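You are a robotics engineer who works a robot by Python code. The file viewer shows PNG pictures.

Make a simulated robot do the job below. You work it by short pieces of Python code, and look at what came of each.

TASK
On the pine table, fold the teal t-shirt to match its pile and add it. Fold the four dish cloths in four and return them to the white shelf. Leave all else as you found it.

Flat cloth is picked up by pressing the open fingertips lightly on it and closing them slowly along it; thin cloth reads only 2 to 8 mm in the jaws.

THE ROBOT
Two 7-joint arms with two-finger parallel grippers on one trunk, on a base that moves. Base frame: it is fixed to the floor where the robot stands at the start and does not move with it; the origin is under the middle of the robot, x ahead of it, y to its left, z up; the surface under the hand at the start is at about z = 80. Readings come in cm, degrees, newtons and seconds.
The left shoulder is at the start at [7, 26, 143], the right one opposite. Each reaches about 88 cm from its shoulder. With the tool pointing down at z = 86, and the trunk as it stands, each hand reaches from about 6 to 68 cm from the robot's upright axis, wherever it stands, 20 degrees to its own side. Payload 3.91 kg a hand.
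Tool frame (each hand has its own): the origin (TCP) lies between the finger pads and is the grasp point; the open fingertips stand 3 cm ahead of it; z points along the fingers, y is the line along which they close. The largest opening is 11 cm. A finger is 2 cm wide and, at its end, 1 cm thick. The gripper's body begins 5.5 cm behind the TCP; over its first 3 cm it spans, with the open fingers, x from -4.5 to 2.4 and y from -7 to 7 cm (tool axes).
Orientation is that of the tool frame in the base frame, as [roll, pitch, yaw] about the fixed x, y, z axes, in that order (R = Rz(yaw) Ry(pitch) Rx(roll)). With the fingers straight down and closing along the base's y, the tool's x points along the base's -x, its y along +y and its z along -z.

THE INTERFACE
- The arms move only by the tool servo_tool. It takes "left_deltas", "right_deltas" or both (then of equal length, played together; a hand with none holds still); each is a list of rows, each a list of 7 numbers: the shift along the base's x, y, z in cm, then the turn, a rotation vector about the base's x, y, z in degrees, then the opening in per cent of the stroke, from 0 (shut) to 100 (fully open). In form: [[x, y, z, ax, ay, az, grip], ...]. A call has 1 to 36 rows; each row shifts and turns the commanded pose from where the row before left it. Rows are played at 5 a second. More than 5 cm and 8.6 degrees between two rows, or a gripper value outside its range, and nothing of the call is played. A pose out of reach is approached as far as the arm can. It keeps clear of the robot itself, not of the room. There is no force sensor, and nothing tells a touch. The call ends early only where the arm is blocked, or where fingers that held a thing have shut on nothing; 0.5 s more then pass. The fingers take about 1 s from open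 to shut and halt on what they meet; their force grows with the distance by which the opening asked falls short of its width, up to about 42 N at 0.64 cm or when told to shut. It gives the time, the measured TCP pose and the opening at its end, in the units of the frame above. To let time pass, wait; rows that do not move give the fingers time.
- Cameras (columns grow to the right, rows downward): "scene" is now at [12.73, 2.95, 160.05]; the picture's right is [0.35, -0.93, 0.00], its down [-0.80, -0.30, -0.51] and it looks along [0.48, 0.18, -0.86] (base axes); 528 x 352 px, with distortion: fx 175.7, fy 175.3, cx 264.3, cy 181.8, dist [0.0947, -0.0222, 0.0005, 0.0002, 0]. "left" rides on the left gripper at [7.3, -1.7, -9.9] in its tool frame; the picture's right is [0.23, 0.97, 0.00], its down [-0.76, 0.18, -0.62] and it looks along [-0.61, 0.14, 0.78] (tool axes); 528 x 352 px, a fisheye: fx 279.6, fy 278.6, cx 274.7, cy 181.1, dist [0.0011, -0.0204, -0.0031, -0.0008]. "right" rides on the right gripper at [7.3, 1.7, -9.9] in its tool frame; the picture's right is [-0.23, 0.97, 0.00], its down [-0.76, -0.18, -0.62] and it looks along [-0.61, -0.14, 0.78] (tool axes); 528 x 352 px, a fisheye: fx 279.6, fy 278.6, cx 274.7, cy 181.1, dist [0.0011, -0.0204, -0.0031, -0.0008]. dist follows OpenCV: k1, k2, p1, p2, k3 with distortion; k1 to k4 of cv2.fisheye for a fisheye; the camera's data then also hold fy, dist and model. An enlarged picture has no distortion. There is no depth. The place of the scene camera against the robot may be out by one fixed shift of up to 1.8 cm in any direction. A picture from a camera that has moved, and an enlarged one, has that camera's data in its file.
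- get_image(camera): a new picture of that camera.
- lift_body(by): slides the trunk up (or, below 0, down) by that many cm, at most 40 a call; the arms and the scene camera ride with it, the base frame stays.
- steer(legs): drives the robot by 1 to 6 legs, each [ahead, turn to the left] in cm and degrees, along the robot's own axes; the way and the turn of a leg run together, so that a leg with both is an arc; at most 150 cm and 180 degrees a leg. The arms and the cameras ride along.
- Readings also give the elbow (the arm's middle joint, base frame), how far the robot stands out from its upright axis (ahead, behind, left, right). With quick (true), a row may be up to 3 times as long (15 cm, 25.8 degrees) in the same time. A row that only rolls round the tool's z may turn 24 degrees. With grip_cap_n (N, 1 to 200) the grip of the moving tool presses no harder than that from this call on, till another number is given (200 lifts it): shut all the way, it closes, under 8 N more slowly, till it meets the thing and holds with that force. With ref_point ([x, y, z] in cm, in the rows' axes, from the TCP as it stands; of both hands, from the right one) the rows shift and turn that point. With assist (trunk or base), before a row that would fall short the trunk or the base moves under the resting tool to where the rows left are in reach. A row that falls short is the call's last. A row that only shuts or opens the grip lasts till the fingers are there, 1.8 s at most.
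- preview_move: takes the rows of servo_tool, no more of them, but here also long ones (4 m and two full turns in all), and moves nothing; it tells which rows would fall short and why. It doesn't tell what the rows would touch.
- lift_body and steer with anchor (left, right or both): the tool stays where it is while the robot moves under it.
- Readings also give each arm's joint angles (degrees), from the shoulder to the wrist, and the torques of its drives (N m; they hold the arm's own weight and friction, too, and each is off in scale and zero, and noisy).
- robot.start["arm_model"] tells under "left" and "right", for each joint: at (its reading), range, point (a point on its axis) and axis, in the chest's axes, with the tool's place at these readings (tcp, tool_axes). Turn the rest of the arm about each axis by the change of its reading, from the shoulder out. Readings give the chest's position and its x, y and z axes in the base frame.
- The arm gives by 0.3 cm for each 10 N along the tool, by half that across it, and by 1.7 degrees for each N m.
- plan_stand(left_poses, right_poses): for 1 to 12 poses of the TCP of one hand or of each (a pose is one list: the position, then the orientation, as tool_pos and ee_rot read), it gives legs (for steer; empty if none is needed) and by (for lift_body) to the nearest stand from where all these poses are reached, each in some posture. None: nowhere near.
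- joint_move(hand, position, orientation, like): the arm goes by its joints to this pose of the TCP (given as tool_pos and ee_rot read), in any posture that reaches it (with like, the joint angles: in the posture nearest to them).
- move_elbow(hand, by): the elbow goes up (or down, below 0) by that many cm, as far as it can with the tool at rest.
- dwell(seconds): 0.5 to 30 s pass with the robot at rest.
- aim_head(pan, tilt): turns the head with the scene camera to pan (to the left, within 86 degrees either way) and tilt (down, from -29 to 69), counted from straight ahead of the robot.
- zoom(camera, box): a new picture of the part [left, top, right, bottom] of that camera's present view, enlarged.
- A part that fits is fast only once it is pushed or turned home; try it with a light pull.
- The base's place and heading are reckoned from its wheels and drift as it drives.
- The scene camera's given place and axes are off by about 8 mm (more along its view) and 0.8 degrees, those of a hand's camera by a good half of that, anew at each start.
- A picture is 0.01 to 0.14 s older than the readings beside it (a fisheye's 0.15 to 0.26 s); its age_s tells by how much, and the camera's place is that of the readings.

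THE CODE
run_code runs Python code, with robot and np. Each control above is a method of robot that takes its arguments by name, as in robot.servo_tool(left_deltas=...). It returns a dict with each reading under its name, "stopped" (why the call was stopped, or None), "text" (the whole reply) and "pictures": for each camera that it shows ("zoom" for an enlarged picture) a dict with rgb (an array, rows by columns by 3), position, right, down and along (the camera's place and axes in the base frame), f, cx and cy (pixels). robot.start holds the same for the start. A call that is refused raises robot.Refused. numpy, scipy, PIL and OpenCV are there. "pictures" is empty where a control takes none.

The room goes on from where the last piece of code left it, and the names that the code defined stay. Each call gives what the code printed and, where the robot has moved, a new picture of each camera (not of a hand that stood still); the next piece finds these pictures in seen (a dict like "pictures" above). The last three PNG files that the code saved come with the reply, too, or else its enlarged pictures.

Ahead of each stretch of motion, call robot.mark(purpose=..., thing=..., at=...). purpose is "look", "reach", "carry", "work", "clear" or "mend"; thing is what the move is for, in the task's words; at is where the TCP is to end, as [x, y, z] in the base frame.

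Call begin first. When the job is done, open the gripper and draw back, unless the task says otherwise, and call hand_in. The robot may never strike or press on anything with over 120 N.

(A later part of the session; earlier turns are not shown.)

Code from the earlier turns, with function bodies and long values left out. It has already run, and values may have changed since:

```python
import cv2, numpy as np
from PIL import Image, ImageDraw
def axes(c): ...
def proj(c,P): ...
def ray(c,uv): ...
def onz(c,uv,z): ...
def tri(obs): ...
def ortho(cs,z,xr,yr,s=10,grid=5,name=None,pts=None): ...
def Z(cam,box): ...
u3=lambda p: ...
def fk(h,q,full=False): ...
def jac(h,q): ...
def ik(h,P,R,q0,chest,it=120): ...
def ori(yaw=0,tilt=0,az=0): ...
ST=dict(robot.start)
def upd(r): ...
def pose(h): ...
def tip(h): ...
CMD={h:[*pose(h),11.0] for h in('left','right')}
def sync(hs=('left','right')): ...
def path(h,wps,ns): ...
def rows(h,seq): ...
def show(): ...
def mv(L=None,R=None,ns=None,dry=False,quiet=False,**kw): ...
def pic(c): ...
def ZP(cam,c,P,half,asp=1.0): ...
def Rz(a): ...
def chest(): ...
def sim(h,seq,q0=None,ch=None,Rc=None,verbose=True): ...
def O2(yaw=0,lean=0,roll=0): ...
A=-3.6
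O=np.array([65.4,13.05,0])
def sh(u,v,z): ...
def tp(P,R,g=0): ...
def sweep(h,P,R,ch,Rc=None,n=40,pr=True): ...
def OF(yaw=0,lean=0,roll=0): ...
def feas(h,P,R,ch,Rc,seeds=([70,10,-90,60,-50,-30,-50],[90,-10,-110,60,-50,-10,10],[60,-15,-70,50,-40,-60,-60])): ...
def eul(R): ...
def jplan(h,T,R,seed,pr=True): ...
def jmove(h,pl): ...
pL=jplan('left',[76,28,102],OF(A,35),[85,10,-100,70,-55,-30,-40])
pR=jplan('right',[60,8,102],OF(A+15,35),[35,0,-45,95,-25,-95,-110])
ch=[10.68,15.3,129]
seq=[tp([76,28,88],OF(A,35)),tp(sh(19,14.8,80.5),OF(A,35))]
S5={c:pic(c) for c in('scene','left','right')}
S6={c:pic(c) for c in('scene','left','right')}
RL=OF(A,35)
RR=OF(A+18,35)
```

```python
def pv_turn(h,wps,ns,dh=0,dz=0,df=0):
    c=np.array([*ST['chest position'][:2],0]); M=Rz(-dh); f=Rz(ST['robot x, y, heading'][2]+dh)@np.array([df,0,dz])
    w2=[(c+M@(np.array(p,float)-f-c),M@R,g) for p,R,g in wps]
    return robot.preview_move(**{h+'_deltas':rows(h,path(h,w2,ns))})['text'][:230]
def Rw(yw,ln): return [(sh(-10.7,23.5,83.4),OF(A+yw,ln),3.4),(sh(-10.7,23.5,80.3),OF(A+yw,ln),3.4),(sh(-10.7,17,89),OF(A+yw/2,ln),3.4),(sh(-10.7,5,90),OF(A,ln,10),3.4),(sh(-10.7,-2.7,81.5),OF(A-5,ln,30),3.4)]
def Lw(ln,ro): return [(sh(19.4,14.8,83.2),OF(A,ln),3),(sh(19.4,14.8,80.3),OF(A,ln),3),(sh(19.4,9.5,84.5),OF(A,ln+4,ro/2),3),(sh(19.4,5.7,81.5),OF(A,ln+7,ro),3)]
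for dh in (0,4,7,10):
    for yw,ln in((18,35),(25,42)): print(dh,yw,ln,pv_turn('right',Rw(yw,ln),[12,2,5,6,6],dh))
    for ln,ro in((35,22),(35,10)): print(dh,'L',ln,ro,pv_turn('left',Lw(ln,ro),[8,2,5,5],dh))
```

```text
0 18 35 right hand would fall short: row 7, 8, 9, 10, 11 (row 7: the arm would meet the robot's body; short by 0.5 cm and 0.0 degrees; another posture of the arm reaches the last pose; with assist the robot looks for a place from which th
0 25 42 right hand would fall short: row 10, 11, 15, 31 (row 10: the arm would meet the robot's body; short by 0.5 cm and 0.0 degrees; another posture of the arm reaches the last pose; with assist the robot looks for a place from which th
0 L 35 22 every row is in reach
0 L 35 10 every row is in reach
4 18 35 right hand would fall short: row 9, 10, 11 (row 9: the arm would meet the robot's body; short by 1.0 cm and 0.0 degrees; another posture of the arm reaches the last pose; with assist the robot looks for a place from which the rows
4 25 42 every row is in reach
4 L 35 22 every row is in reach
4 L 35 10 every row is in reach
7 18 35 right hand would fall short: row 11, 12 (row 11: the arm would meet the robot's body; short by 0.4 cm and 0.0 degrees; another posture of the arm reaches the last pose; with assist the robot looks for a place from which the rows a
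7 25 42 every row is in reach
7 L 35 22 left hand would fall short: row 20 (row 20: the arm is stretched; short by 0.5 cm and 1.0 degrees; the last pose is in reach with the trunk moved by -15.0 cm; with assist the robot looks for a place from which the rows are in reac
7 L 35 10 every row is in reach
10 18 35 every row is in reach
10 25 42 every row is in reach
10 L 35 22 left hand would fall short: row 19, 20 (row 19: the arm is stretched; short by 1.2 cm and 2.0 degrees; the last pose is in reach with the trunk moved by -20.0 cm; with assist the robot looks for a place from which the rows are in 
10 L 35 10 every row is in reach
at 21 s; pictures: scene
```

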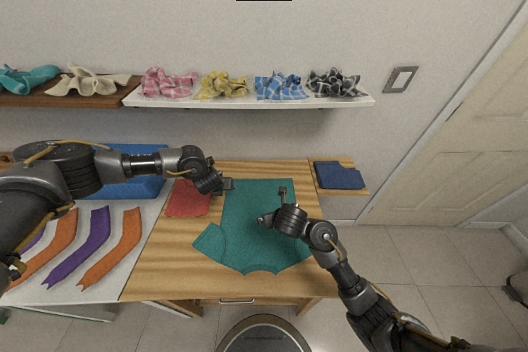

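```python
robot.mark(purpose='reach',thing='teal t-shirt',at=[83,27,86])
upd(robot.steer(legs=[[0,6.5]])); sync()
RL=OF(A,35); RR=OF(A+22,38)
mv(L=[(sh(19.4,14.8,83.2),RL,3.0)],R=[(sh(-10.7,23.5,83.4),RR,3.4)],ns=[12])
S7={c:pic(c) for c in('scene','left','right')}
ortho(S7['left'],80.1,(76,94),(18,38),s=30,grid=2,name='o1.png'); ortho(S7['right'],80.1,(46,66),(26,46),s=30,grid=2,name='o2.png')
```

```text
left tip [85.62 26.65 83.16] dev [-0.07  0.04 -0.05] rotdev 0.2 w 3.02 elbow [52.4, 42.1, 117.1] 
    q [73.0, 2.6, -105.0, 45.3, -37.9, -22.2, -58.0] tau [26.05, -0.36, 4.19, -0.42, 0.7, -0.24, 0.16]
right tip [56.2  37.32 83.45] dev [0.01 0.16 0.06] rotdev 0.4 w 3.46 elbow [42.1, 2.4, 101.8] 
    q [40.5, -13.3, -81.4, 77.8, -21.5, -81.8, -89.3] tau [16.71, -10.05, 5.81, 4.0, 0.65, -0.06, -0.05]
t 25.3 base [10.56, 15.41, 3.0] chest [10.66, 15.29, 128.93] stopped None
at 25 s; pictures: scene, right, left, o1.png, o2.png
```

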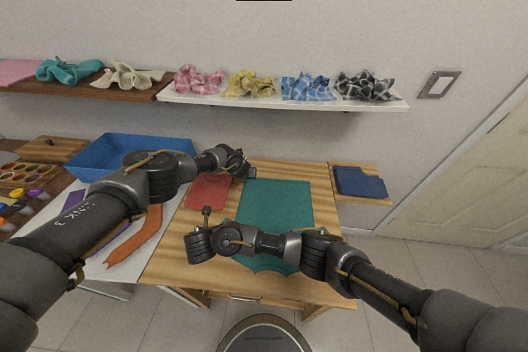

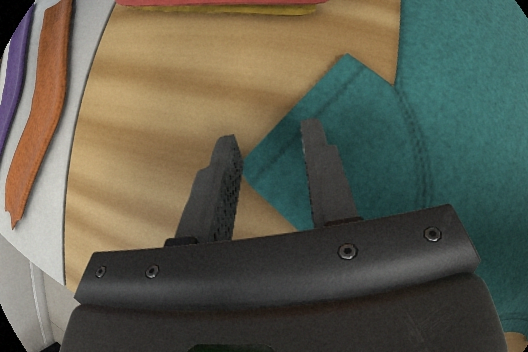

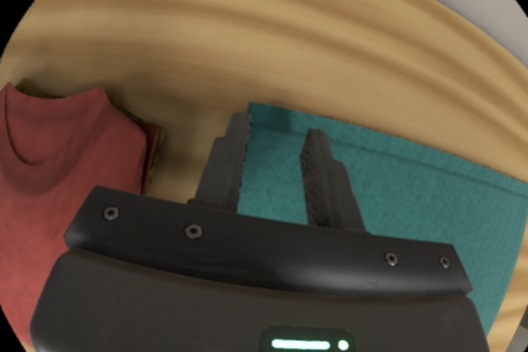

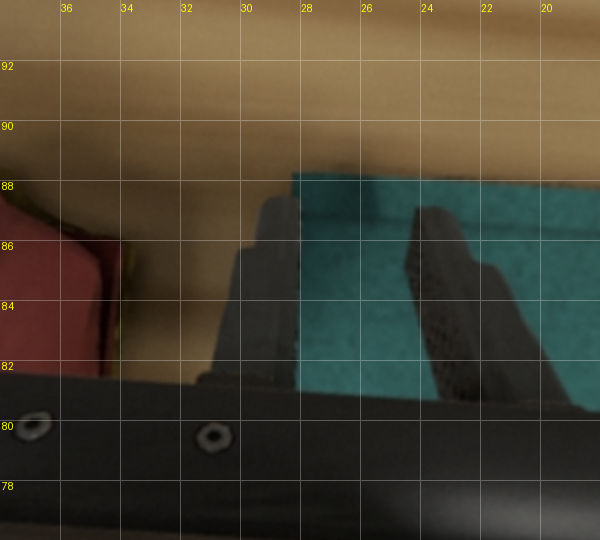

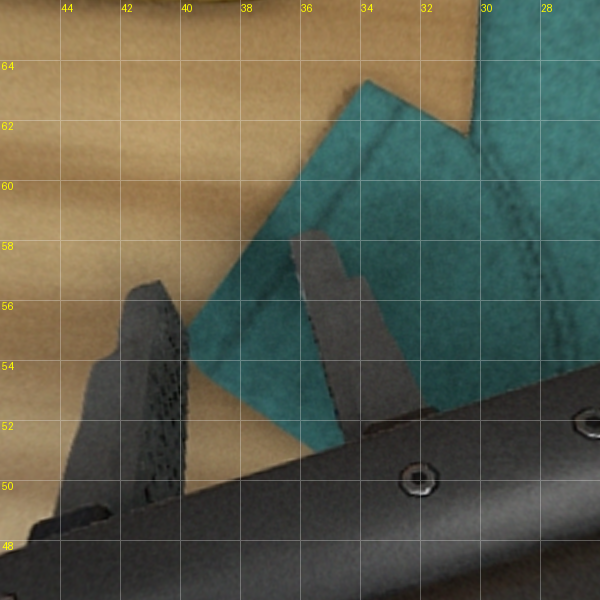

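```python
def overlay(h,c,name,pts=(),sc=2):
    p,R=pose(h); w=ST[h+'_width']/2
    I=Image.fromarray(c['rgb']); I=I.resize((I.size[0]*sc,I.size[1]*sc),Image.BICUBIC); D=ImageDraw.Draw(I)
    f=lambda P:[tuple((u+0.5)*sc) for u in proj(c,np.array(P))]
    for s in(-1,1):
        Q=np.array([[1,s*w,3],[1,s*(w+1),3],[-1,s*(w+1),3],[-1,s*w,3],[1,s*w,3],[1,s*w,0]])@R.T+p
        D.line(f(Q),fill='red')
    for P in pts:
        u=f([P])[0]; D.ellipse([u[0]-3,u[1]-3,u[0]+3,u[1]+3],outline='yellow')
    I.save(name)
zl7=Z('left',[205,75,365,235]); zr7=Z('right',[195,85,355,245])
overlay('left',zl7,'o1.png'); overlay('right',zr7,'o2.png')
```

```text
at 25 s; pictures: o1.png, o2.png
```

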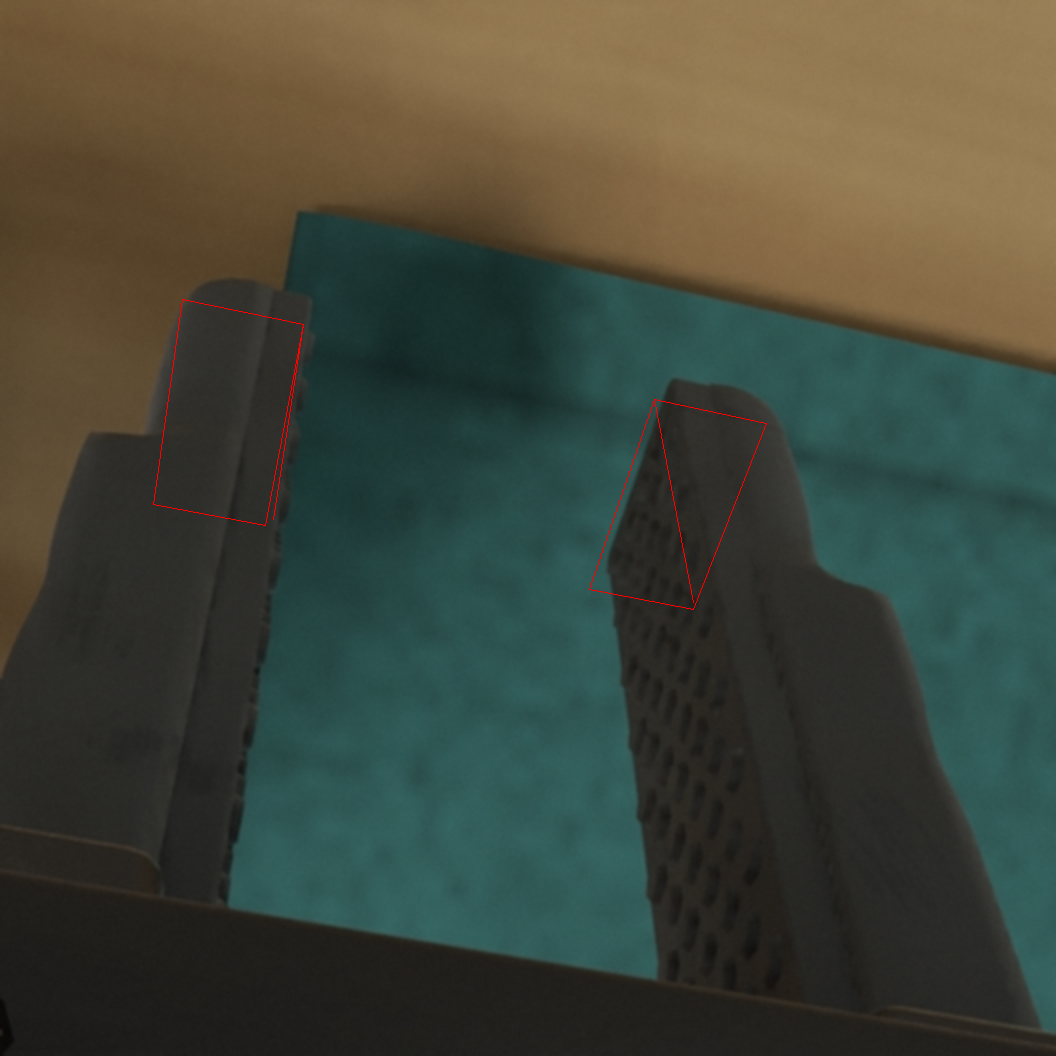

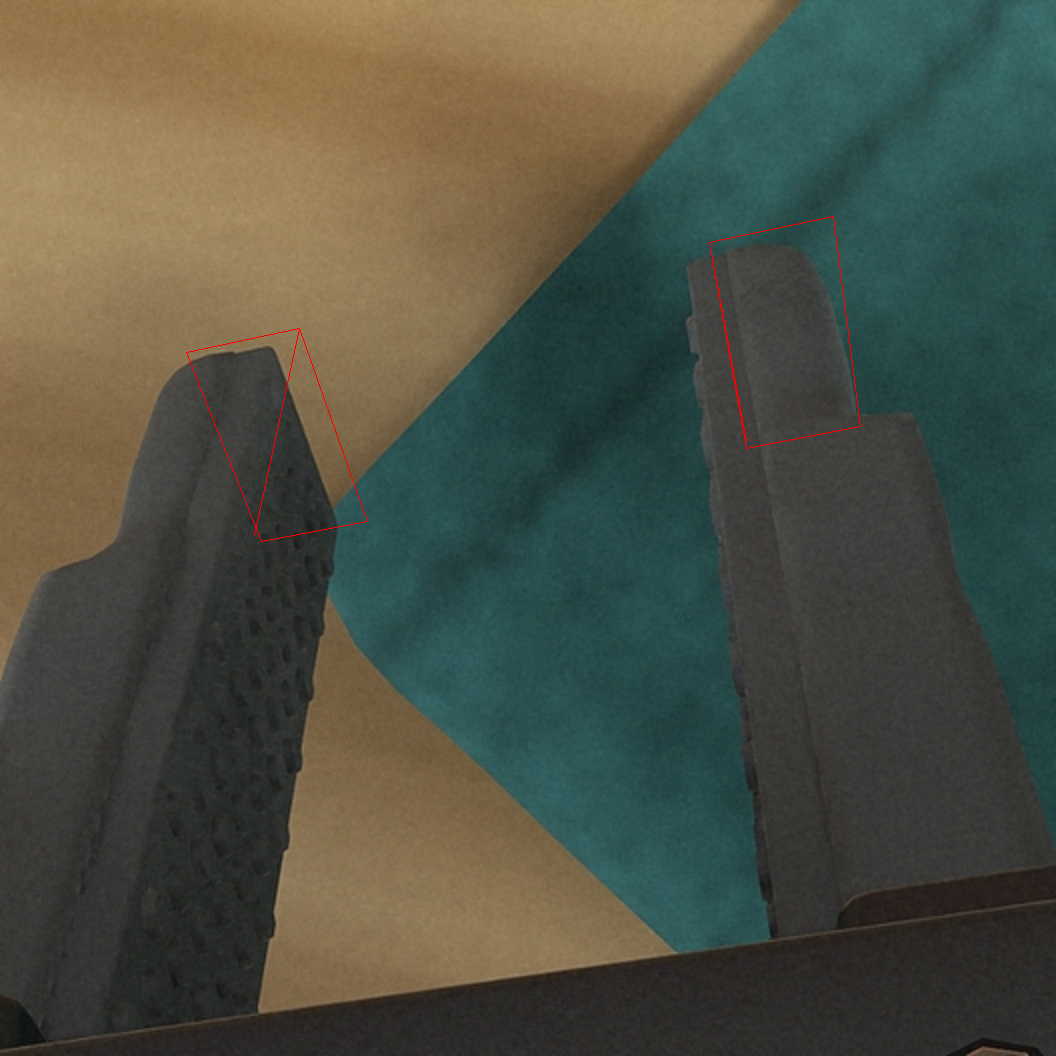

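```python
COR={'left':(0.11,-0.21),'right':(-0.22,0.12)}
def fix(c,h):
    c=dict(c); c['position']=np.array(c['position'])-COR[h][0]*np.array(c['right'])-COR[h][1]*np.array(c['down']); return c
def force(h,tau0):
    ch,Rc=chest(); J,_,_=jac(h,ST[h+'_joint angles']); dt=np.array(ST[h+'_joint torques'])-np.array(tau0)
    return Rc@np.linalg.lstsq(J[:3].T/100,-dt,rcond=None)[0]
def tau(): return {h:list(ST[h+'_joint torques']) for h in('left','right')}
T0=tau()
robot.mark(purpose='reach',thing='teal t-shirt',at=[83.8,26.6,82.8])
mv(L=[(sh(19.2,14.7,80.9),None,None),(sh(19.2,14.7,80.35),None,None)],R=[(sh(-10.8,23.5,80.95),None,None),(sh(-10.8,23.5,80.4),None,None)],ns=[3,3])
print(force('left',T0),force('right',T0))
```

```text
left tip [85.46 26.53 80.75] dev [-0.05  0.01  0.38] rotdev 0.5 w 3.02 elbow [51.8, 40.8, 115.3] 
    q [70.2, 0.8, -106.2, 40.2, -34.3, -20.5, -60.1] tau [21.1, -0.39, 2.81, -0.82, 0.09, 0.18, -0.02]
right tip [56.09 37.31 80.82] dev [-0.01  0.13  0.42] rotdev 0.2 w 3.44 elbow [42.3, 2.6, 102.0] 
    q [41.4, -13.4, -86.6, 73.7, -18.6, -77.3, -86.9] tau [13.36, -8.77, 3.63, 2.05, 0.19, 0.14, -0.02]
t 26.7 base [10.56, 15.41, 3.0] chest [10.49, 15.18, 128.96] stopped None
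Traceback (most recent call last):
  File "code26", line 12, in <module>
    print(force('left',T0),force('right',T0))
          ~~~~~^^^^^^^^^^^
  File "code26", line 6, in force
    ch,Rc=chest(); J,_,_=jac(h,ST[h+'_joint angles']); dt=np.array(ST[h+'_joint torques'])-np.array(tau0)
                                                          ~~~~~~~~~~~~~~~~~~~~~~~~~~~~~~~~^~~~~~~~~~~~~~~
TypeError: unsupported operand type(s) for -: 'float' and 'dict'
at 27 s; pictures: scene, right, left
```

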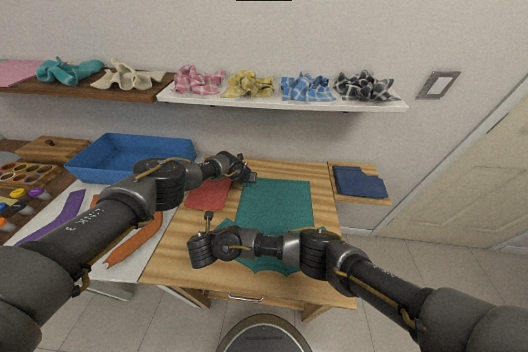

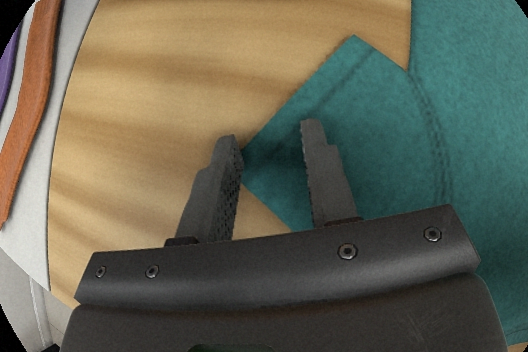

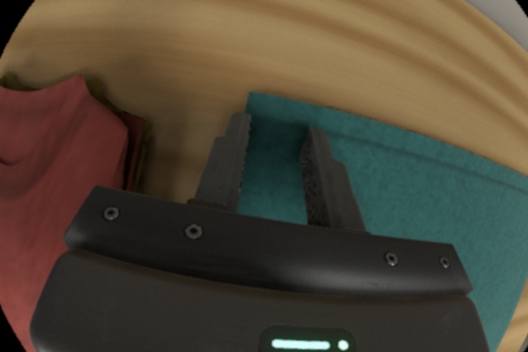

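```python
print(force('left',T0['left']),force('right',T0['right']))
def ctip(h): return CMD[h][0]+3*CMD[h][1][:,2]
robot.mark(purpose='reach',thing='teal t-shirt',at=[83.8,25.3,82.8])
dL=Rz(A)@np.array([0,-1.25,0]); dR=Rz(A+22)@np.array([0,-1.45,0])
mv(L=[(ctip('left')+dL,None,0.4),(None,None,0)],R=[(ctip('right')+dR,None,0.4),(None,None,0)],ns=[7,1])
zl8=Z('left',[185,55,385,255]); zr8=Z('right',[175,65,375,265])
```

```text
[-4.93  1.41 10.81] [ 0.24 -2.64  9.07]
left tip [85.3  25.24 80.76] dev [-0.12 -0.02  0.4 ] rotdev 0.4 w 0.29 elbow [51.7, 39.9, 115.2] 
    q [70.0, -0.7, -105.9, 38.9, -34.7, -20.3, -60.1] tau [20.9, -0.56, 2.59, -0.93, -0.06, 0.31, 0.07]
right tip [56.46 36.01 80.82] dev [-0.11  0.19  0.41] rotdev 0.6 w 0.24 elbow [42.8, 1.1, 101.7] 
    q [41.6, -11.0, -86.4, 76.6, -19.0, -77.3, -86.6] tau [13.42, -6.2, 3.56, 1.24, 0.14, -0.16, 0.01]
t 29.8 base [10.56, 15.41, 3.0] chest [10.47, 15.2, 128.93] stopped None
at 30 s; pictures: scene, right, left, 110_zoom.png, 111_zoom.png
```

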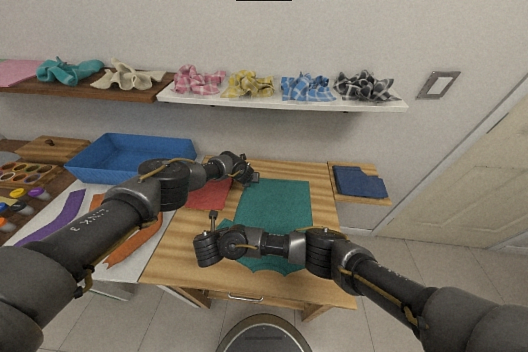

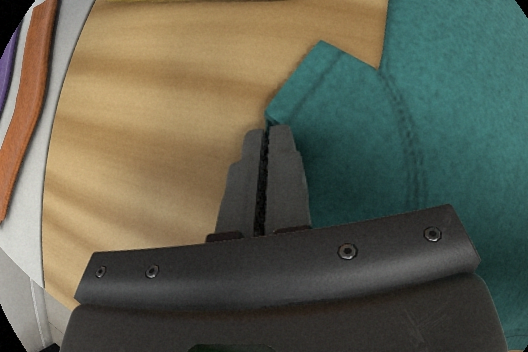

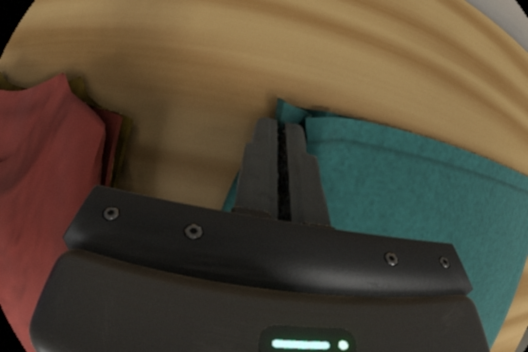

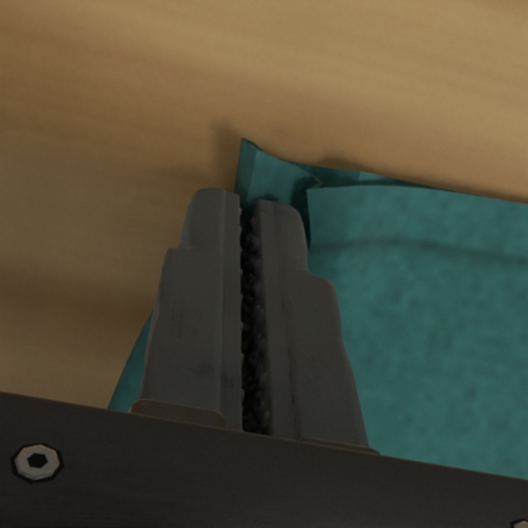

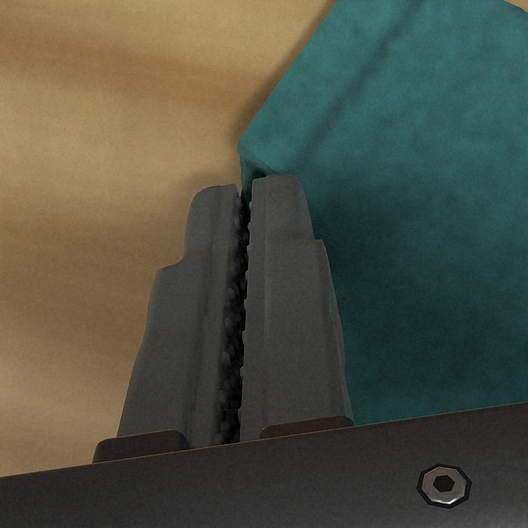

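```python
def uv(P): return Rz(-A)@(np.array(P)-O)
print(uv(tip('left')),uv(tip('right')))
robot.mark(purpose='work',thing='teal t-shirt',at=[83,21,87])
mv(L=[(sh(19.2,12.4,83.0),OF(A,36,3),None),(sh(19.2,9.5,84.3),OF(A,38,9),None)],
   R=[(sh(-11.0,19,87),OF(A+16,37,0),None),(sh(-11.3,9.5,91),OF(A+5,35,6),None)],ns=[5,5])
zt=ZP('scene',pic('scene'),[66,16,82],55,1.5)
```

```text
[19.09 13.41 80.76] [-10.37  22.36  80.82]
left tip [85.08 21.32 84.31] dev [-0.07 -0.    0.02] rotdev 0.2 w 0.29 elbow [51.9, 35.3, 117.2] 
    q [72.9, -7.8, -106.7, 38.5, -42.5, -30.0, -57.6] tau [26.32, -0.44, 3.85, -1.41, 0.45, -0.54, 0.12]
right tip [54.76 23.29 90.97] dev [ 0.04  0.05 -0.03] rotdev 0.1 w 0.22 elbow [37.7, -6.6, 96.2] 
    q [27.9, -0.1, -63.3, 111.8, -18.4, -105.6, -94.9] tau [15.06, -6.51, 3.84, 3.55, 0.51, 0.1, 0.0]
t 32.2 base [10.56, 15.41, 3.0] chest [10.67, 15.21, 128.94] stopped None
at 33 s; pictures: scene, right, left, 116_zoom.png
```

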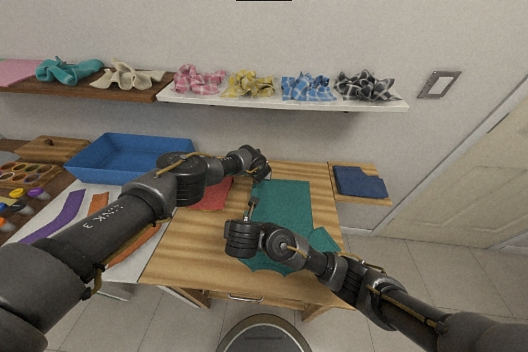

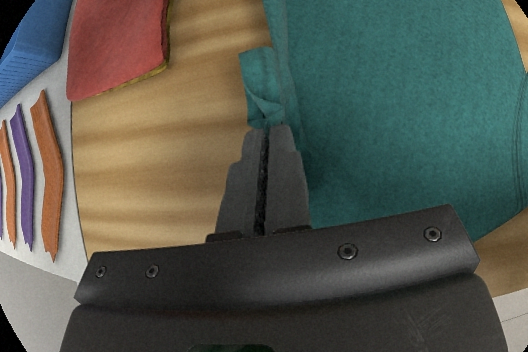

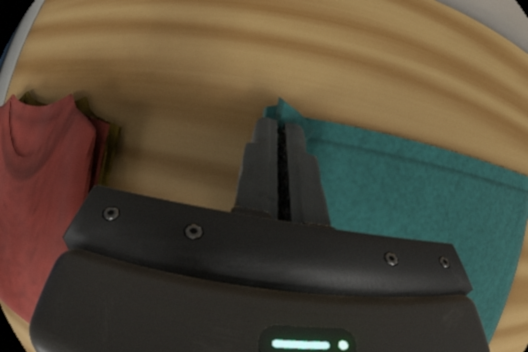

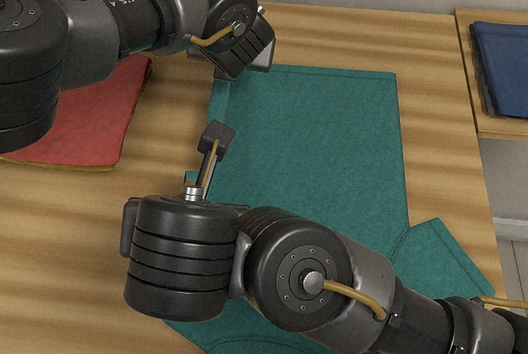

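```python
def lowest(R):
    B=np.array([[x,y,z] for x in(-4.5,2.4) for y in(-7,7) for z in(-8.5,-11.5)]+[[x,y,-12.9] for x in(5,10) for y in(-4,4)])
    return (B@R.T)[:,2].min()
print(lowest(OF(A,40,22)),lowest(OF(A-8,30,28)))
robot.mark(purpose='work',thing='teal t-shirt',at=[83,17,84])
mv(L=[(sh(19.2,6.8,83.7),OF(A,39,16),None),(sh(19.2,5.0,82.0),OF(A,40,22),None)],
   R=[(sh(-11.5,1.3,87.8),OF(A-3,32,18),None),(sh(-11.6,-2.9,82.3),OF(A-8,30,28),None)],ns=[5,5])
def look(name='o1.png',z=80.5,P=(66,14,80),half=50,xr=(38,96),yr=(-18,45),s=12,pts=None):
    c=pic('scene'); zz=ZP('scene',c,P,half,1.5); ortho([fs(c),fs(zz)],z,xr,yr,s=s,name=name,pts=pts); return zz
def fs(c):
    c=dict(c); c['position']=np.array(c['position'])+Rz(ST['robot x, y, heading'][2])@SC; return c
SC=np.array([-1.3,-0.6,0])
line=[sh(u,s*9.15,0) for u in range(-20,24,3) for s in(1,-1)]
look(pts=line)
ortho(fix(pic('left'),'left'),80.6,(60,96),(-10,40),s=14,name='o2.png',pts=line); ortho(fix(pic('right'),'right'),80.6,(40,80),(-10,40),s=14,name='o3.png',pts=line)
```

```text
0.733077860906838 1.226634864388457
Traceback (most recent call last):
  File "code29", line 7, in <module>
    mv(L=[(sh(19.2,6.8,83.7),OF(A,39,16),None),(sh(19.2,5.0,82.0),OF(A,40,22),None)],
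    ~~^^^^^^^^^^^^^^^^^^^^^^^^^^^^^^^^^^^^^^^^^^^^^^^^^^^^^^^^^^^^^^^^^^^^^^^^^^^^^^^
  File "code10", line 39, in mv
    if 'fall short' in pv and 'would fall short' in pv and not kw.pop('force',False): raise RuntimeError(pv)
                                                                                      ^^^^^^^^^^^^^^^^^^^^^^
RuntimeError: left hand would fall short: row 10 (row 10: the arm would meet the robot's body; short by 0.4 cm and 1.0 degrees; the last pose is in reach with the trunk moved by -15.0 cm; with assist the robot looks for a place from which the rows are in reach)
at 33 s; pictures: scene
```

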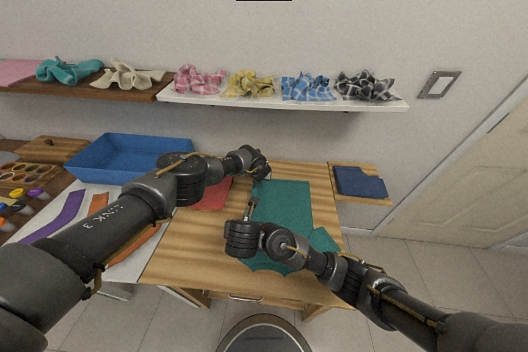

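```python
mv(L=[(sh(19.2,6.8,83.7),OF(A,40,11),None),(sh(19.2,5.0,82.0),OF(A,42,12),None)],
   R=[(sh(-11.5,1.3,87.8),OF(A-3,32,18),None),(sh(-11.6,-2.9,82.3),OF(A-8,30,28),None)],ns=[5,5])
def look(name='o1.png',z=80.5,P=(66,14,80),half=50,xr=(38,96),yr=(-18,45),s=12,pts=None):
    c=pic('scene'); zz=ZP('scene',c,P,half,1.5); ortho([fs(c),fs(zz)],z,xr,yr,s=s,name=name,pts=pts); return zz
def fs(c):
    c=dict(c); c['position']=np.array(c['position'])+Rz(ST['robot x, y, heading'][2])@SC; return c
SC=np.array([-1.3,-0.6,0])
line=[sh(u,s*9.15,0) for u in range(-20,24,3) for s in(1,-1)]
look(pts=line)
ortho(fix(pic('left'),'left'),80.6,(60,96),(-10,40),s=14,name='o2.png',pts=line); ortho(fix(pic('right'),'right'),80.6,(40,80),(-10,40),s=14,name='o3.png',pts=line);
```

```text
left tip [84.85 16.81 81.95] dev [-0.03 -0.02 -0.05] rotdev 0.3 w 0.29 elbow [48.6, 28.1, 114.2] 
    q [66.7, -19.0, -110.0, 20.9, -35.1, -29.9, -64.6] tau [24.44, -2.69, 2.07, -1.25, 0.71, -0.58, 0.14]
right tip [53.74 10.99 82.25] dev [ 0.09  0.11 -0.05] rotdev 0.3 w 0.22 elbow [38.9, -26.5, 101.0] 
    q [34.1, 31.4, -86.9, 120.3, 3.6, -73.2, -69.3] tau [13.57, 2.42, 5.47, 3.96, 0.76, 0.08, 0.1]
t 35.3 base [10.55, 15.41, 3.0] chest [10.67, 15.19, 128.94] stopped None
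at 35 s; pictures: scene, right, left, o1.png, o2.png, o3.png
```

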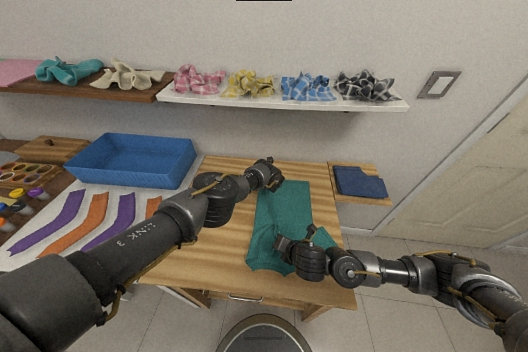

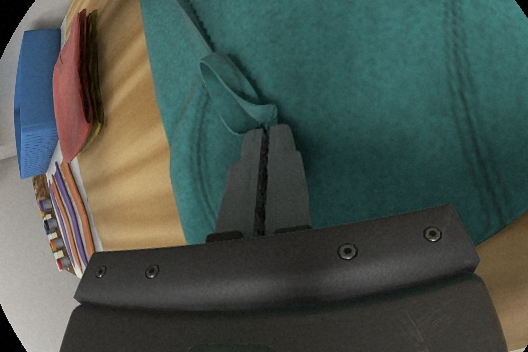

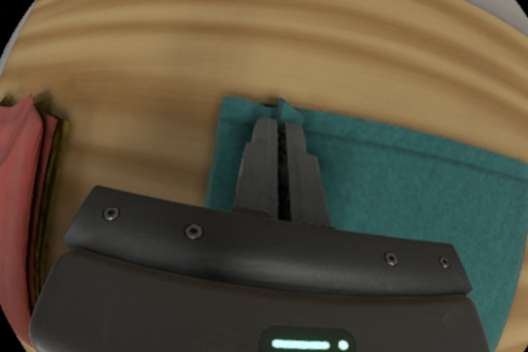

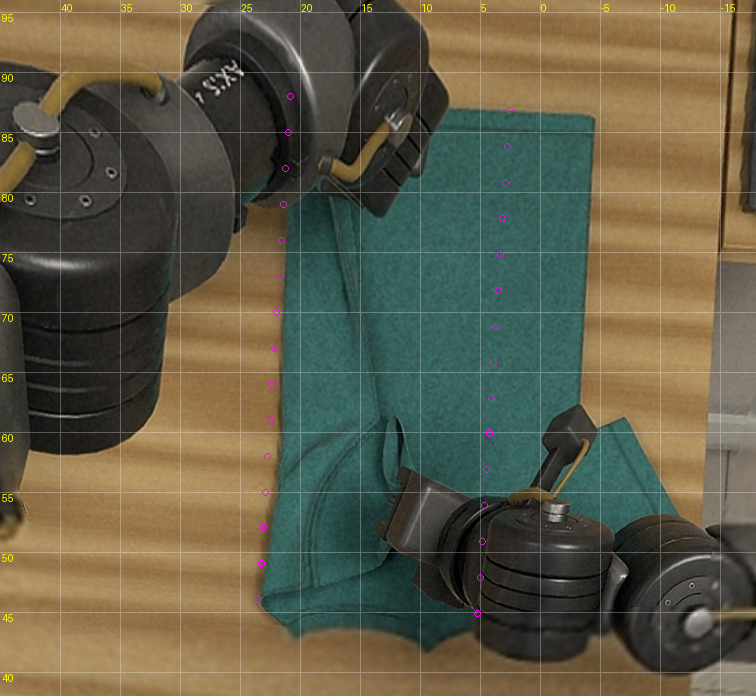

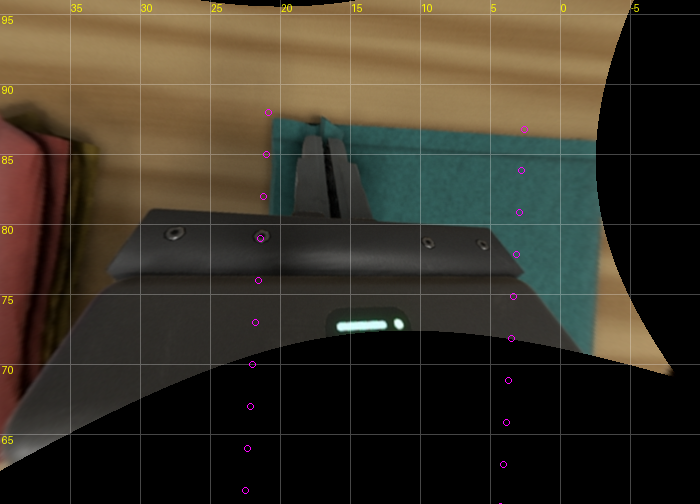

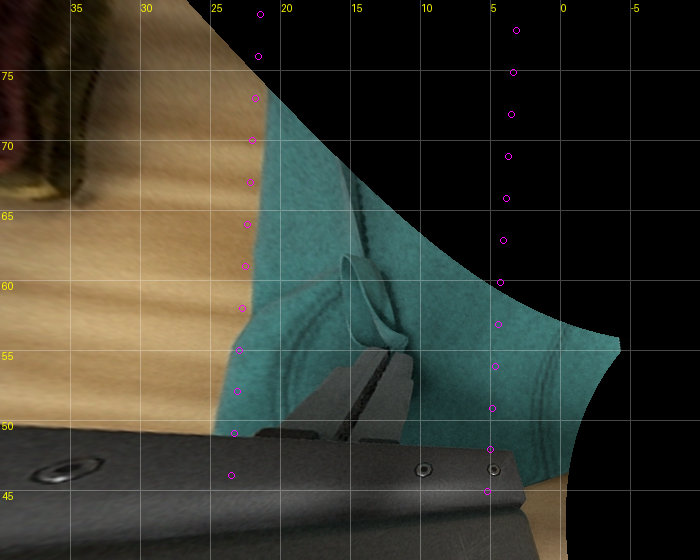

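```python
robot.mark(purpose='clear',thing='teal t-shirt',at=[76,22,92])
mv(L=[(sh(19.2,3.9,82.0),OF(A,42,5),2.8),(sh(19.0,1.0,82.2),OF(A,42,-5),3.0),(sh(12,3,90),OF(A,35,0),3.2)],
   R=[(sh(-11.6,-4.0,82.5),OF(A-8,30,18),3.0),(sh(-11.3,-7.5,82.6),OF(A-6,30,8),3.0),(sh(-3,-15,91),OF(A,33,0),3.0)],ns=[4,4,6])
zz=look(pts=line)
Image.fromarray(zz['rgb']).resize((1056,708),Image.BICUBIC).save('o2.png')
```

```text
left tip [77.54 15.31 90.04] dev [-0.04  0.02  0.03] rotdev 0.3 w 3.15 elbow [53.0, 39.0, 119.5] 
    q [75.9, -1.9, -94.7, 66.1, -58.7, -40.9, -38.6] tau [24.47, -1.76, 5.63, 0.25, 0.34, -0.25, 0.04]
right tip [61.49 -1.66 90.93] dev [ 0.03  0.08 -0.07] rotdev 0.2 w 2.98 elbow [28.3, -15.9, 92.5] 
    q [9.7, 10.8, -21.6, 125.4, -11.4, -101.8, -139.3] tau [13.35, 1.28, 1.52, 3.89, 0.29, 0.25, -0.02]
t 38.6 base [10.56, 15.41, 3.0] chest [10.66, 15.23, 128.89] stopped None
at 39 s; pictures: scene, right, left, o1.png, o2.png
```

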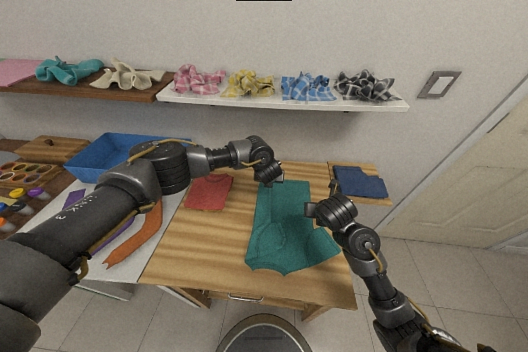

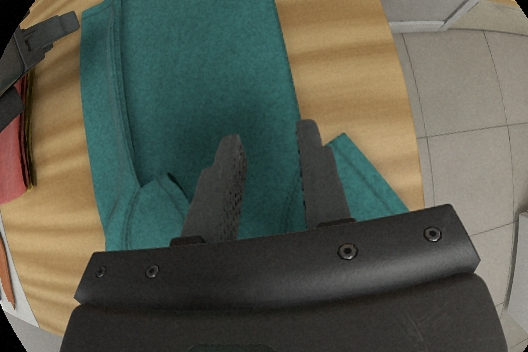

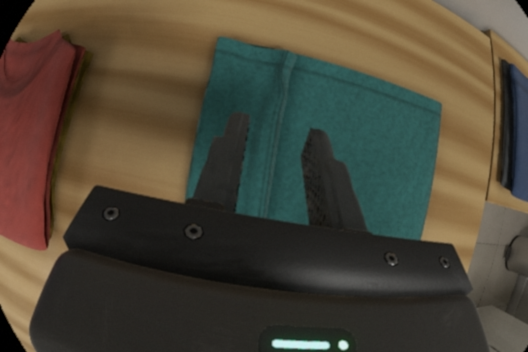

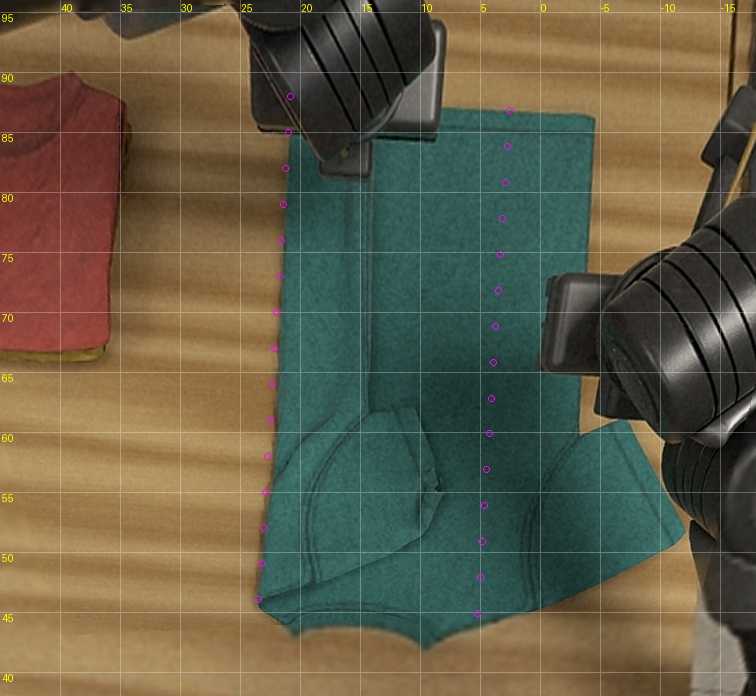

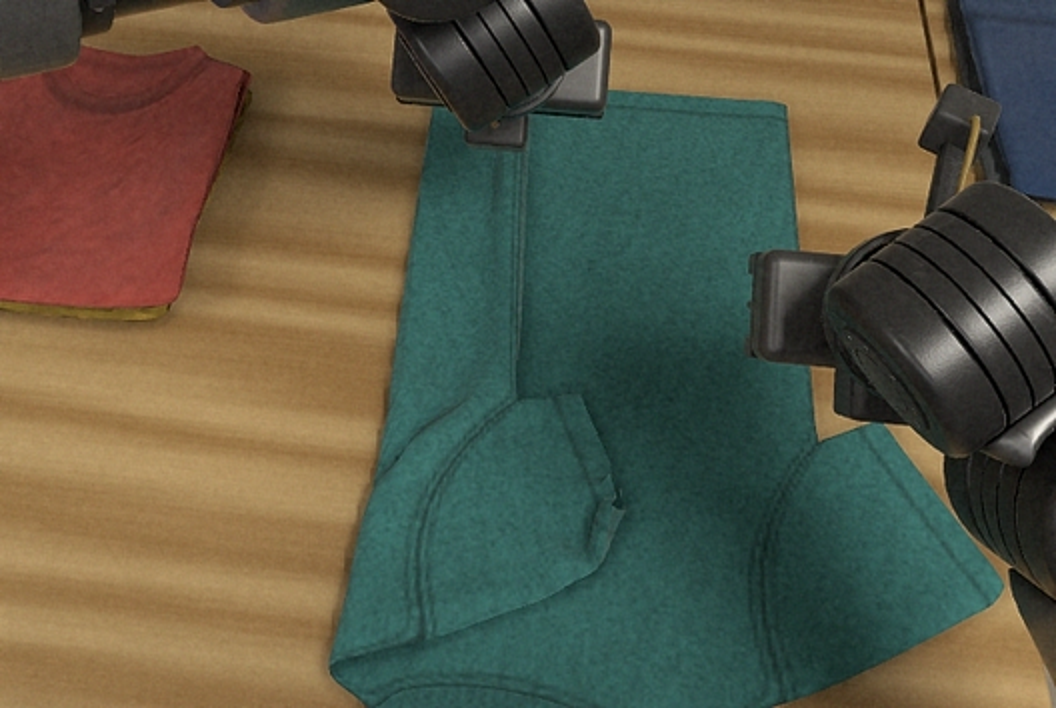

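```python
robot.mark(purpose='reach',thing='teal t-shirt',at=[82,-3,86])
upd(robot.steer(legs=[[0,-12]])); sync(); show()
Lw=[([62,6,91],OF(A-10,35),3.4),(sh(-10.7,-23.5,83.4),OF(A-22,38),3.4)]
Rw=[([72,-15,91],OF(A,35),3),(sh(19.2,-14.7,83.2),OF(A,35),3.0)]
sq=mv(L=Lw,R=Rw,ns=[7,9],dry=True)
for h in sq:
    for q,e,el,w in sim(h,sq[h])[::3]: print(h,q.round(0),'%.1f'%e,el.round(0),w.round(0))
```

```text
left tip [76.11  1.31 89.96] dev [0. 0. 0.] rotdev 0.0 w 3.15 elbow [57.2, 29.7, 119.5] 
    q [75.9, -1.6, -94.8, 66.3, -58.3, -40.6, -39.1] tau [25.22, -1.47, 5.43, 0.8, 0.55, -0.37, 0.15]
right tip [ 56.82 -11.95  90.91] dev [0. 0. 0.] rotdev 0.0 w 2.98 elbow [21.4, -19.1, 92.59] 
    q [9.8, 11.0, -21.8, 125.4, -11.5, -101.7, -138.7] tau [13.54, 1.19, 1.52, 3.93, 0.29, 0.18, 0.01]
t 39.9 base [10.5, 15.2, -9.2] chest [10.72, 15.34, 128.9] stopped None
rows 16 max step 3.3 cm 1.8 deg left hand would fall short: row 16 (row 16: the arm would meet the other arm; short by 3.3 cm and 1.0 degrees; another posture of the arm reaches the last pose; with assist the robot looks for a place from which the rows are in reach)
left [ 75.   1. -94.  75. -64. -44. -32.] 0.0 [ 58.  32. 119.] [ 62.   6. 108.]
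left [ 74.   3. -92.  91. -81. -51. -11.] 0.0 [ 58.  33. 118.] [ 55.   9. 109.]
left [  83.   -3. -108.  101.  -82.  -44.   14.] 0.0 [ 58.  29. 123.] [ 50.   9. 109.]
left [  83.   -9. -113.  104.  -82.  -46.   20.] 0.0 [ 56.  25. 123.] [ 46.   8. 108.]
left [  79.  -17. -115.   95.  -78.  -49.   14.] 0.0 [ 54.  21. 121.] [ 43.   3. 105.]
left [  65.  -21. -106.   75.  -67.  -58.  -16.] 0.0 [ 49.  19. 114.] [ 41.  -4. 101.]
right [  11.    9.  -18.  121.  -10.  -99. -146.] 0.0 [ 23. -18.  93.] [ 48. -10. 109.]
right [  17.    2.   -9.  109.  -10.  -92. -161.] 0.0 [ 27. -15.  94.] [ 54. -13. 109.]
right [  24.   -2.   -3.   97.  -13.  -86. -169.] 0.0 [ 32. -13.  96.] [ 59. -14. 109.]
right [  30.   -1.   -9.   85.  -10.  -80. -166.] 0.0 [ 35. -14.  98.] [ 64. -13. 108.]
right [  36.   -2.  -18.   71.   -4.  -71. -163.] 0.0 [ 38. -13. 100.] [ 68.  -8. 105.]
right [  42.   -8.  -26.   52.    2.  -60. -160.] 0.0 [ 41. -10. 103.] [ 71.  -2. 101.]
at 40 s; pictures: scene, right, left
```

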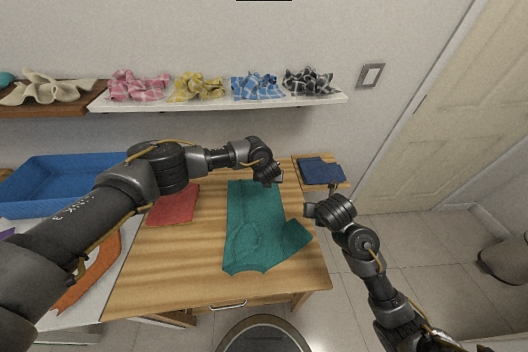

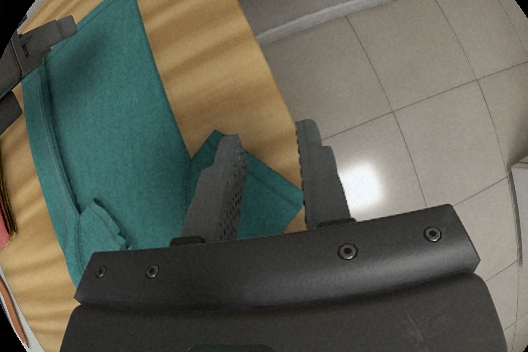

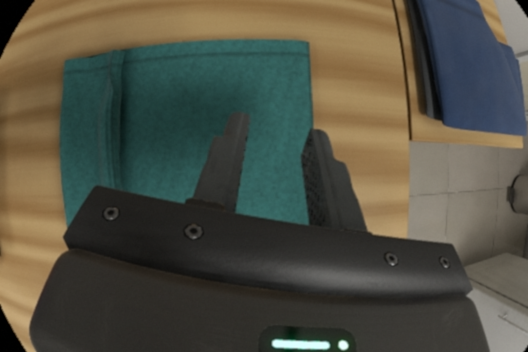

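```python
robot.mark(purpose='reach',thing='teal t-shirt',at=[82,-3,86])
mv(L=[([68,8,90],OF(A-5,35),3.4),([58,9,88],OF(A-12,36),3.4)],R=[([71,-14,90],OF(A,35),3),(sh(19.2,-14.7,83.2),OF(A,35),3.0)],ns=[6,7],quiet=True)
upd(robot.move_elbow(hand='right',by=14)); show()
Lw=[(sh(-10.7,-23.5,83.4),OF(A-22,38),3.4)]
sq=mv(L=Lw,ns=[9],dry=True)
for q,e,el,w in sim('left',sq['left'])[::2]: print(q.round(0),'%.1f'%e,el.round(0),w.round(0))
```

```text
left tip [57.98  9.03 88.03] dev [-0.02  0.03  0.03] rotdev 0.2 w 3.46 elbow [56.9, 25.7, 125.7] 
    q [87.9, -8.6, -124.7, 110.7, -75.0, -46.5, 28.9] tau [19.68, 0.15, 4.86, 1.08, -0.48, -0.43, 0.1]
right tip [83.61 -2.83 83.19] dev [-0.02 -0.01 -0.01] rotdev 0.1 w 2.98 elbow [49.3, -14.9, 117.1] 
    q [73.1, 0.6, -105.3, 44.6, -39.0, -22.7, -55.9] tau [29.61, -1.99, 5.97, -0.94, 0.95, -0.27, -0.03]
t 45.3 base [10.5, 15.2, -9.2] chest [10.68, 15.29, 128.87] stopped None
rows 9 max step 2.2 cm 1.1 deg left hand would fall short: row 9 (row 9: the arm would meet the robot's body; short by 0.7 cm and 0.0 degrees; another posture of the arm reaches the last pose; with assist the robot looks for a place from which the rows are in reach)
[  87.  -11. -124.  108.  -74.  -46.   27.] 0.0 [ 56.  24. 125.] [ 45.  11. 105.]
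[  85.  -16. -124.  101.  -72.  -46.   22.] 0.0 [ 55.  22. 124.] [ 44.   7. 104.]
[  83.  -20. -124.   94.  -69.  -45.   16.] 0.0 [ 53.  19. 123.] [ 43.   3. 103.]
[  75.  -21. -117.   85.  -70.  -49.    4.] 0.0 [ 52.  19. 119.] [ 42.  -0. 102.]
[  65.  -21. -106.   75.  -67.  -58.  -16.] 0.0 [ 49.  19. 114.] [ 41.  -4. 101.]
at 45 s; pictures: scene, right, left
```

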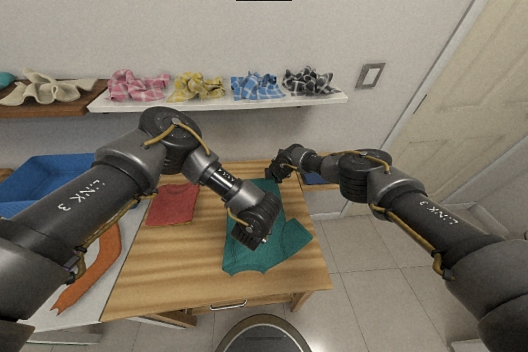

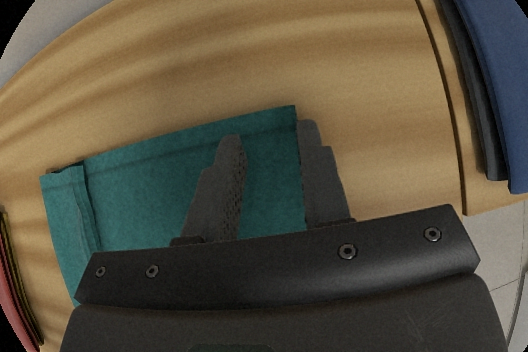

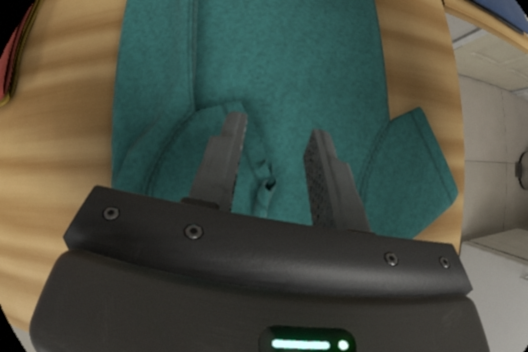

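```python
ortho(fix(pic('left'),'left'),80.3,(44,66),(-16,6),s=28,grid=2,name='o1.png'); ortho(fix(pic('right'),'right'),80.3,(76,94),(-12,8),s=30,grid=2,name='o2.png')
pl=jplan('left',sh(-10.7,-23.0,85.5),OF(A-22,38),[41,-13,-83,76,-21,-80,-88])
for yw,ln in((22,38),(25,40),(28,42)):
  print(yw,ln); mv(L=[(sh(-10.7,-23.5,83.4),OF(A-yw,ln),3.4),(sh(-10.8,-23.5,80.6),OF(A-yw,ln),3.4)],ns=[12,4],dry=True)
```

```text
left [ 38.  -9. -77.  87. -25. -86. -90.] err 0.00
   tip [58.  9. 88.] wrist [ 46.  12. 106.] elbow [ 57.  26. 126.] cam [ 57.   9. 103.]
   tip [53.  1. 87.] wrist [ 42.   8. 104.] elbow [ 56.  26. 121.] cam [ 53.   3. 102.]
   tip [50. -6. 87.] wrist [ 40.   5. 104.] elbow [ 55.  26. 116.] cam [ 50.  -2. 102.]
   tip [ 49. -10.  89.] wrist [ 39.   1. 104.] elbow [ 53.  26. 112.] cam [ 48.  -6. 103.]
   tip [ 50. -13.  90.] wrist [ 38.  -1. 104.] elbow [ 50.  26. 108.] cam [ 48.  -8. 104.]
   tip [ 52. -12.  89.] wrist [ 39.  -3. 104.] elbow [ 47.  26. 104.] cam [ 50.  -9. 103.]
   tip [53. -9. 85.] wrist [ 41.  -3. 103.] elbow [ 43.  27. 100.] cam [ 52.  -8. 101.]
22 38
rows 16 max step 2.7 cm 0.8 deg every row is in reach
25 40
rows 16 max step 2.7 cm 1.1 deg every row is in reach
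28 42
rows 16 max step 2.7 cm 1.4 deg every row is in reach
at 45 s; pictures: scene, o1.png, o2.png
```

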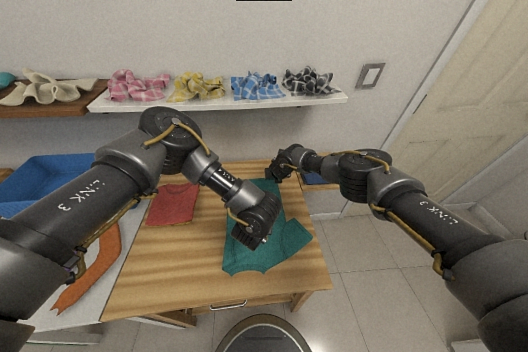

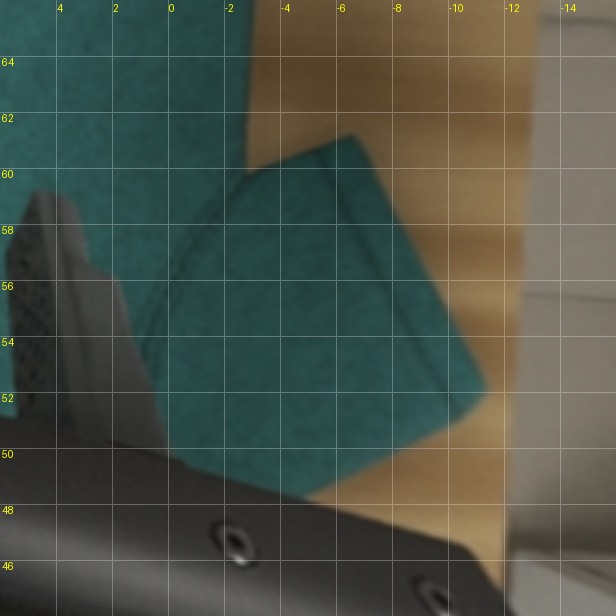

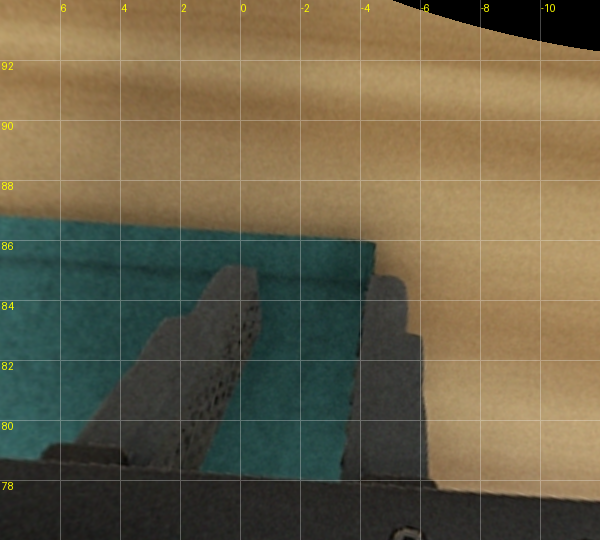

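```python
cR=fix(pic('right'),'right'); cL=fix(pic('left'),'left')
print(uv(onz(cR,[[40,177],[295,105]],80.4)[0]),uv(onz(cR,[[295,105]],80.3)[0]))
print([uv(p) for p in onz(cL,[[125,20],[113,100],[112,170],[377,10],[388,120],[457,193]],80.5)])
robot.mark(purpose='reach',thing='teal t-shirt',at=[52,-8.5,83])
mv(L=[([53.6,-9.2,82.6],OF(A-23,38),3.4),([53.6,-9.2,80.55],None,None)],R=[([83.3,-2.4,82.3],None,None),([83.3,-2.4,80.5],None,None)],ns=[13,4])
ortho(fix(pic('left'),'left'),80.3,(44,66),(-16,6),s=28,grid=2,name='o1.png'); ortho(fix(pic('right'),'right'),80.3,(76,94),(-12,8),s=30,grid=2,name='o2.png');
```

```text
[21.59  9.19 80.4 ] [ 21.53 -16.29  80.3 ]
[array([ 5.23,  8.21, 80.5 ]), array([-2.67,  8.39, 80.5 ]), array([-8.67,  8.37, 80.5 ]), array([  7.03, -16.03,  80.5 ]), array([ -4.64, -15.86,  80.5 ]), array([-11.75, -24.88,  80.5 ])]
left tip [53.57 -9.21 80.82] dev [-0.05 -0.02  0.26] rotdev 0.4 w 3.46 elbow [49.4, 19.6, 112.59] 
    q [63.6, -19.6, -110.0, 74.0, -58.8, -57.8, -21.8] tau [15.26, -3.32, 3.76, 1.0, -0.11, 0.01, 0.06]
right tip [83.33 -2.45 80.77] dev [ 0.03 -0.06  0.27] rotdev 0.1 w 2.98 elbow [48.7, -13.4, 115.4] 
    q [70.3, -1.5, -106.3, 39.5, -35.8, -21.3, -58.0] tau [25.5, -2.16, 3.83, -1.11, 0.46, -0.04, -0.09]
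t 49.1 base [10.5, 15.2, -9.2] chest [10.55, 15.29, 128.94] stopped None
at 49 s; pictures: scene, right, left, o1.png, o2.png
```

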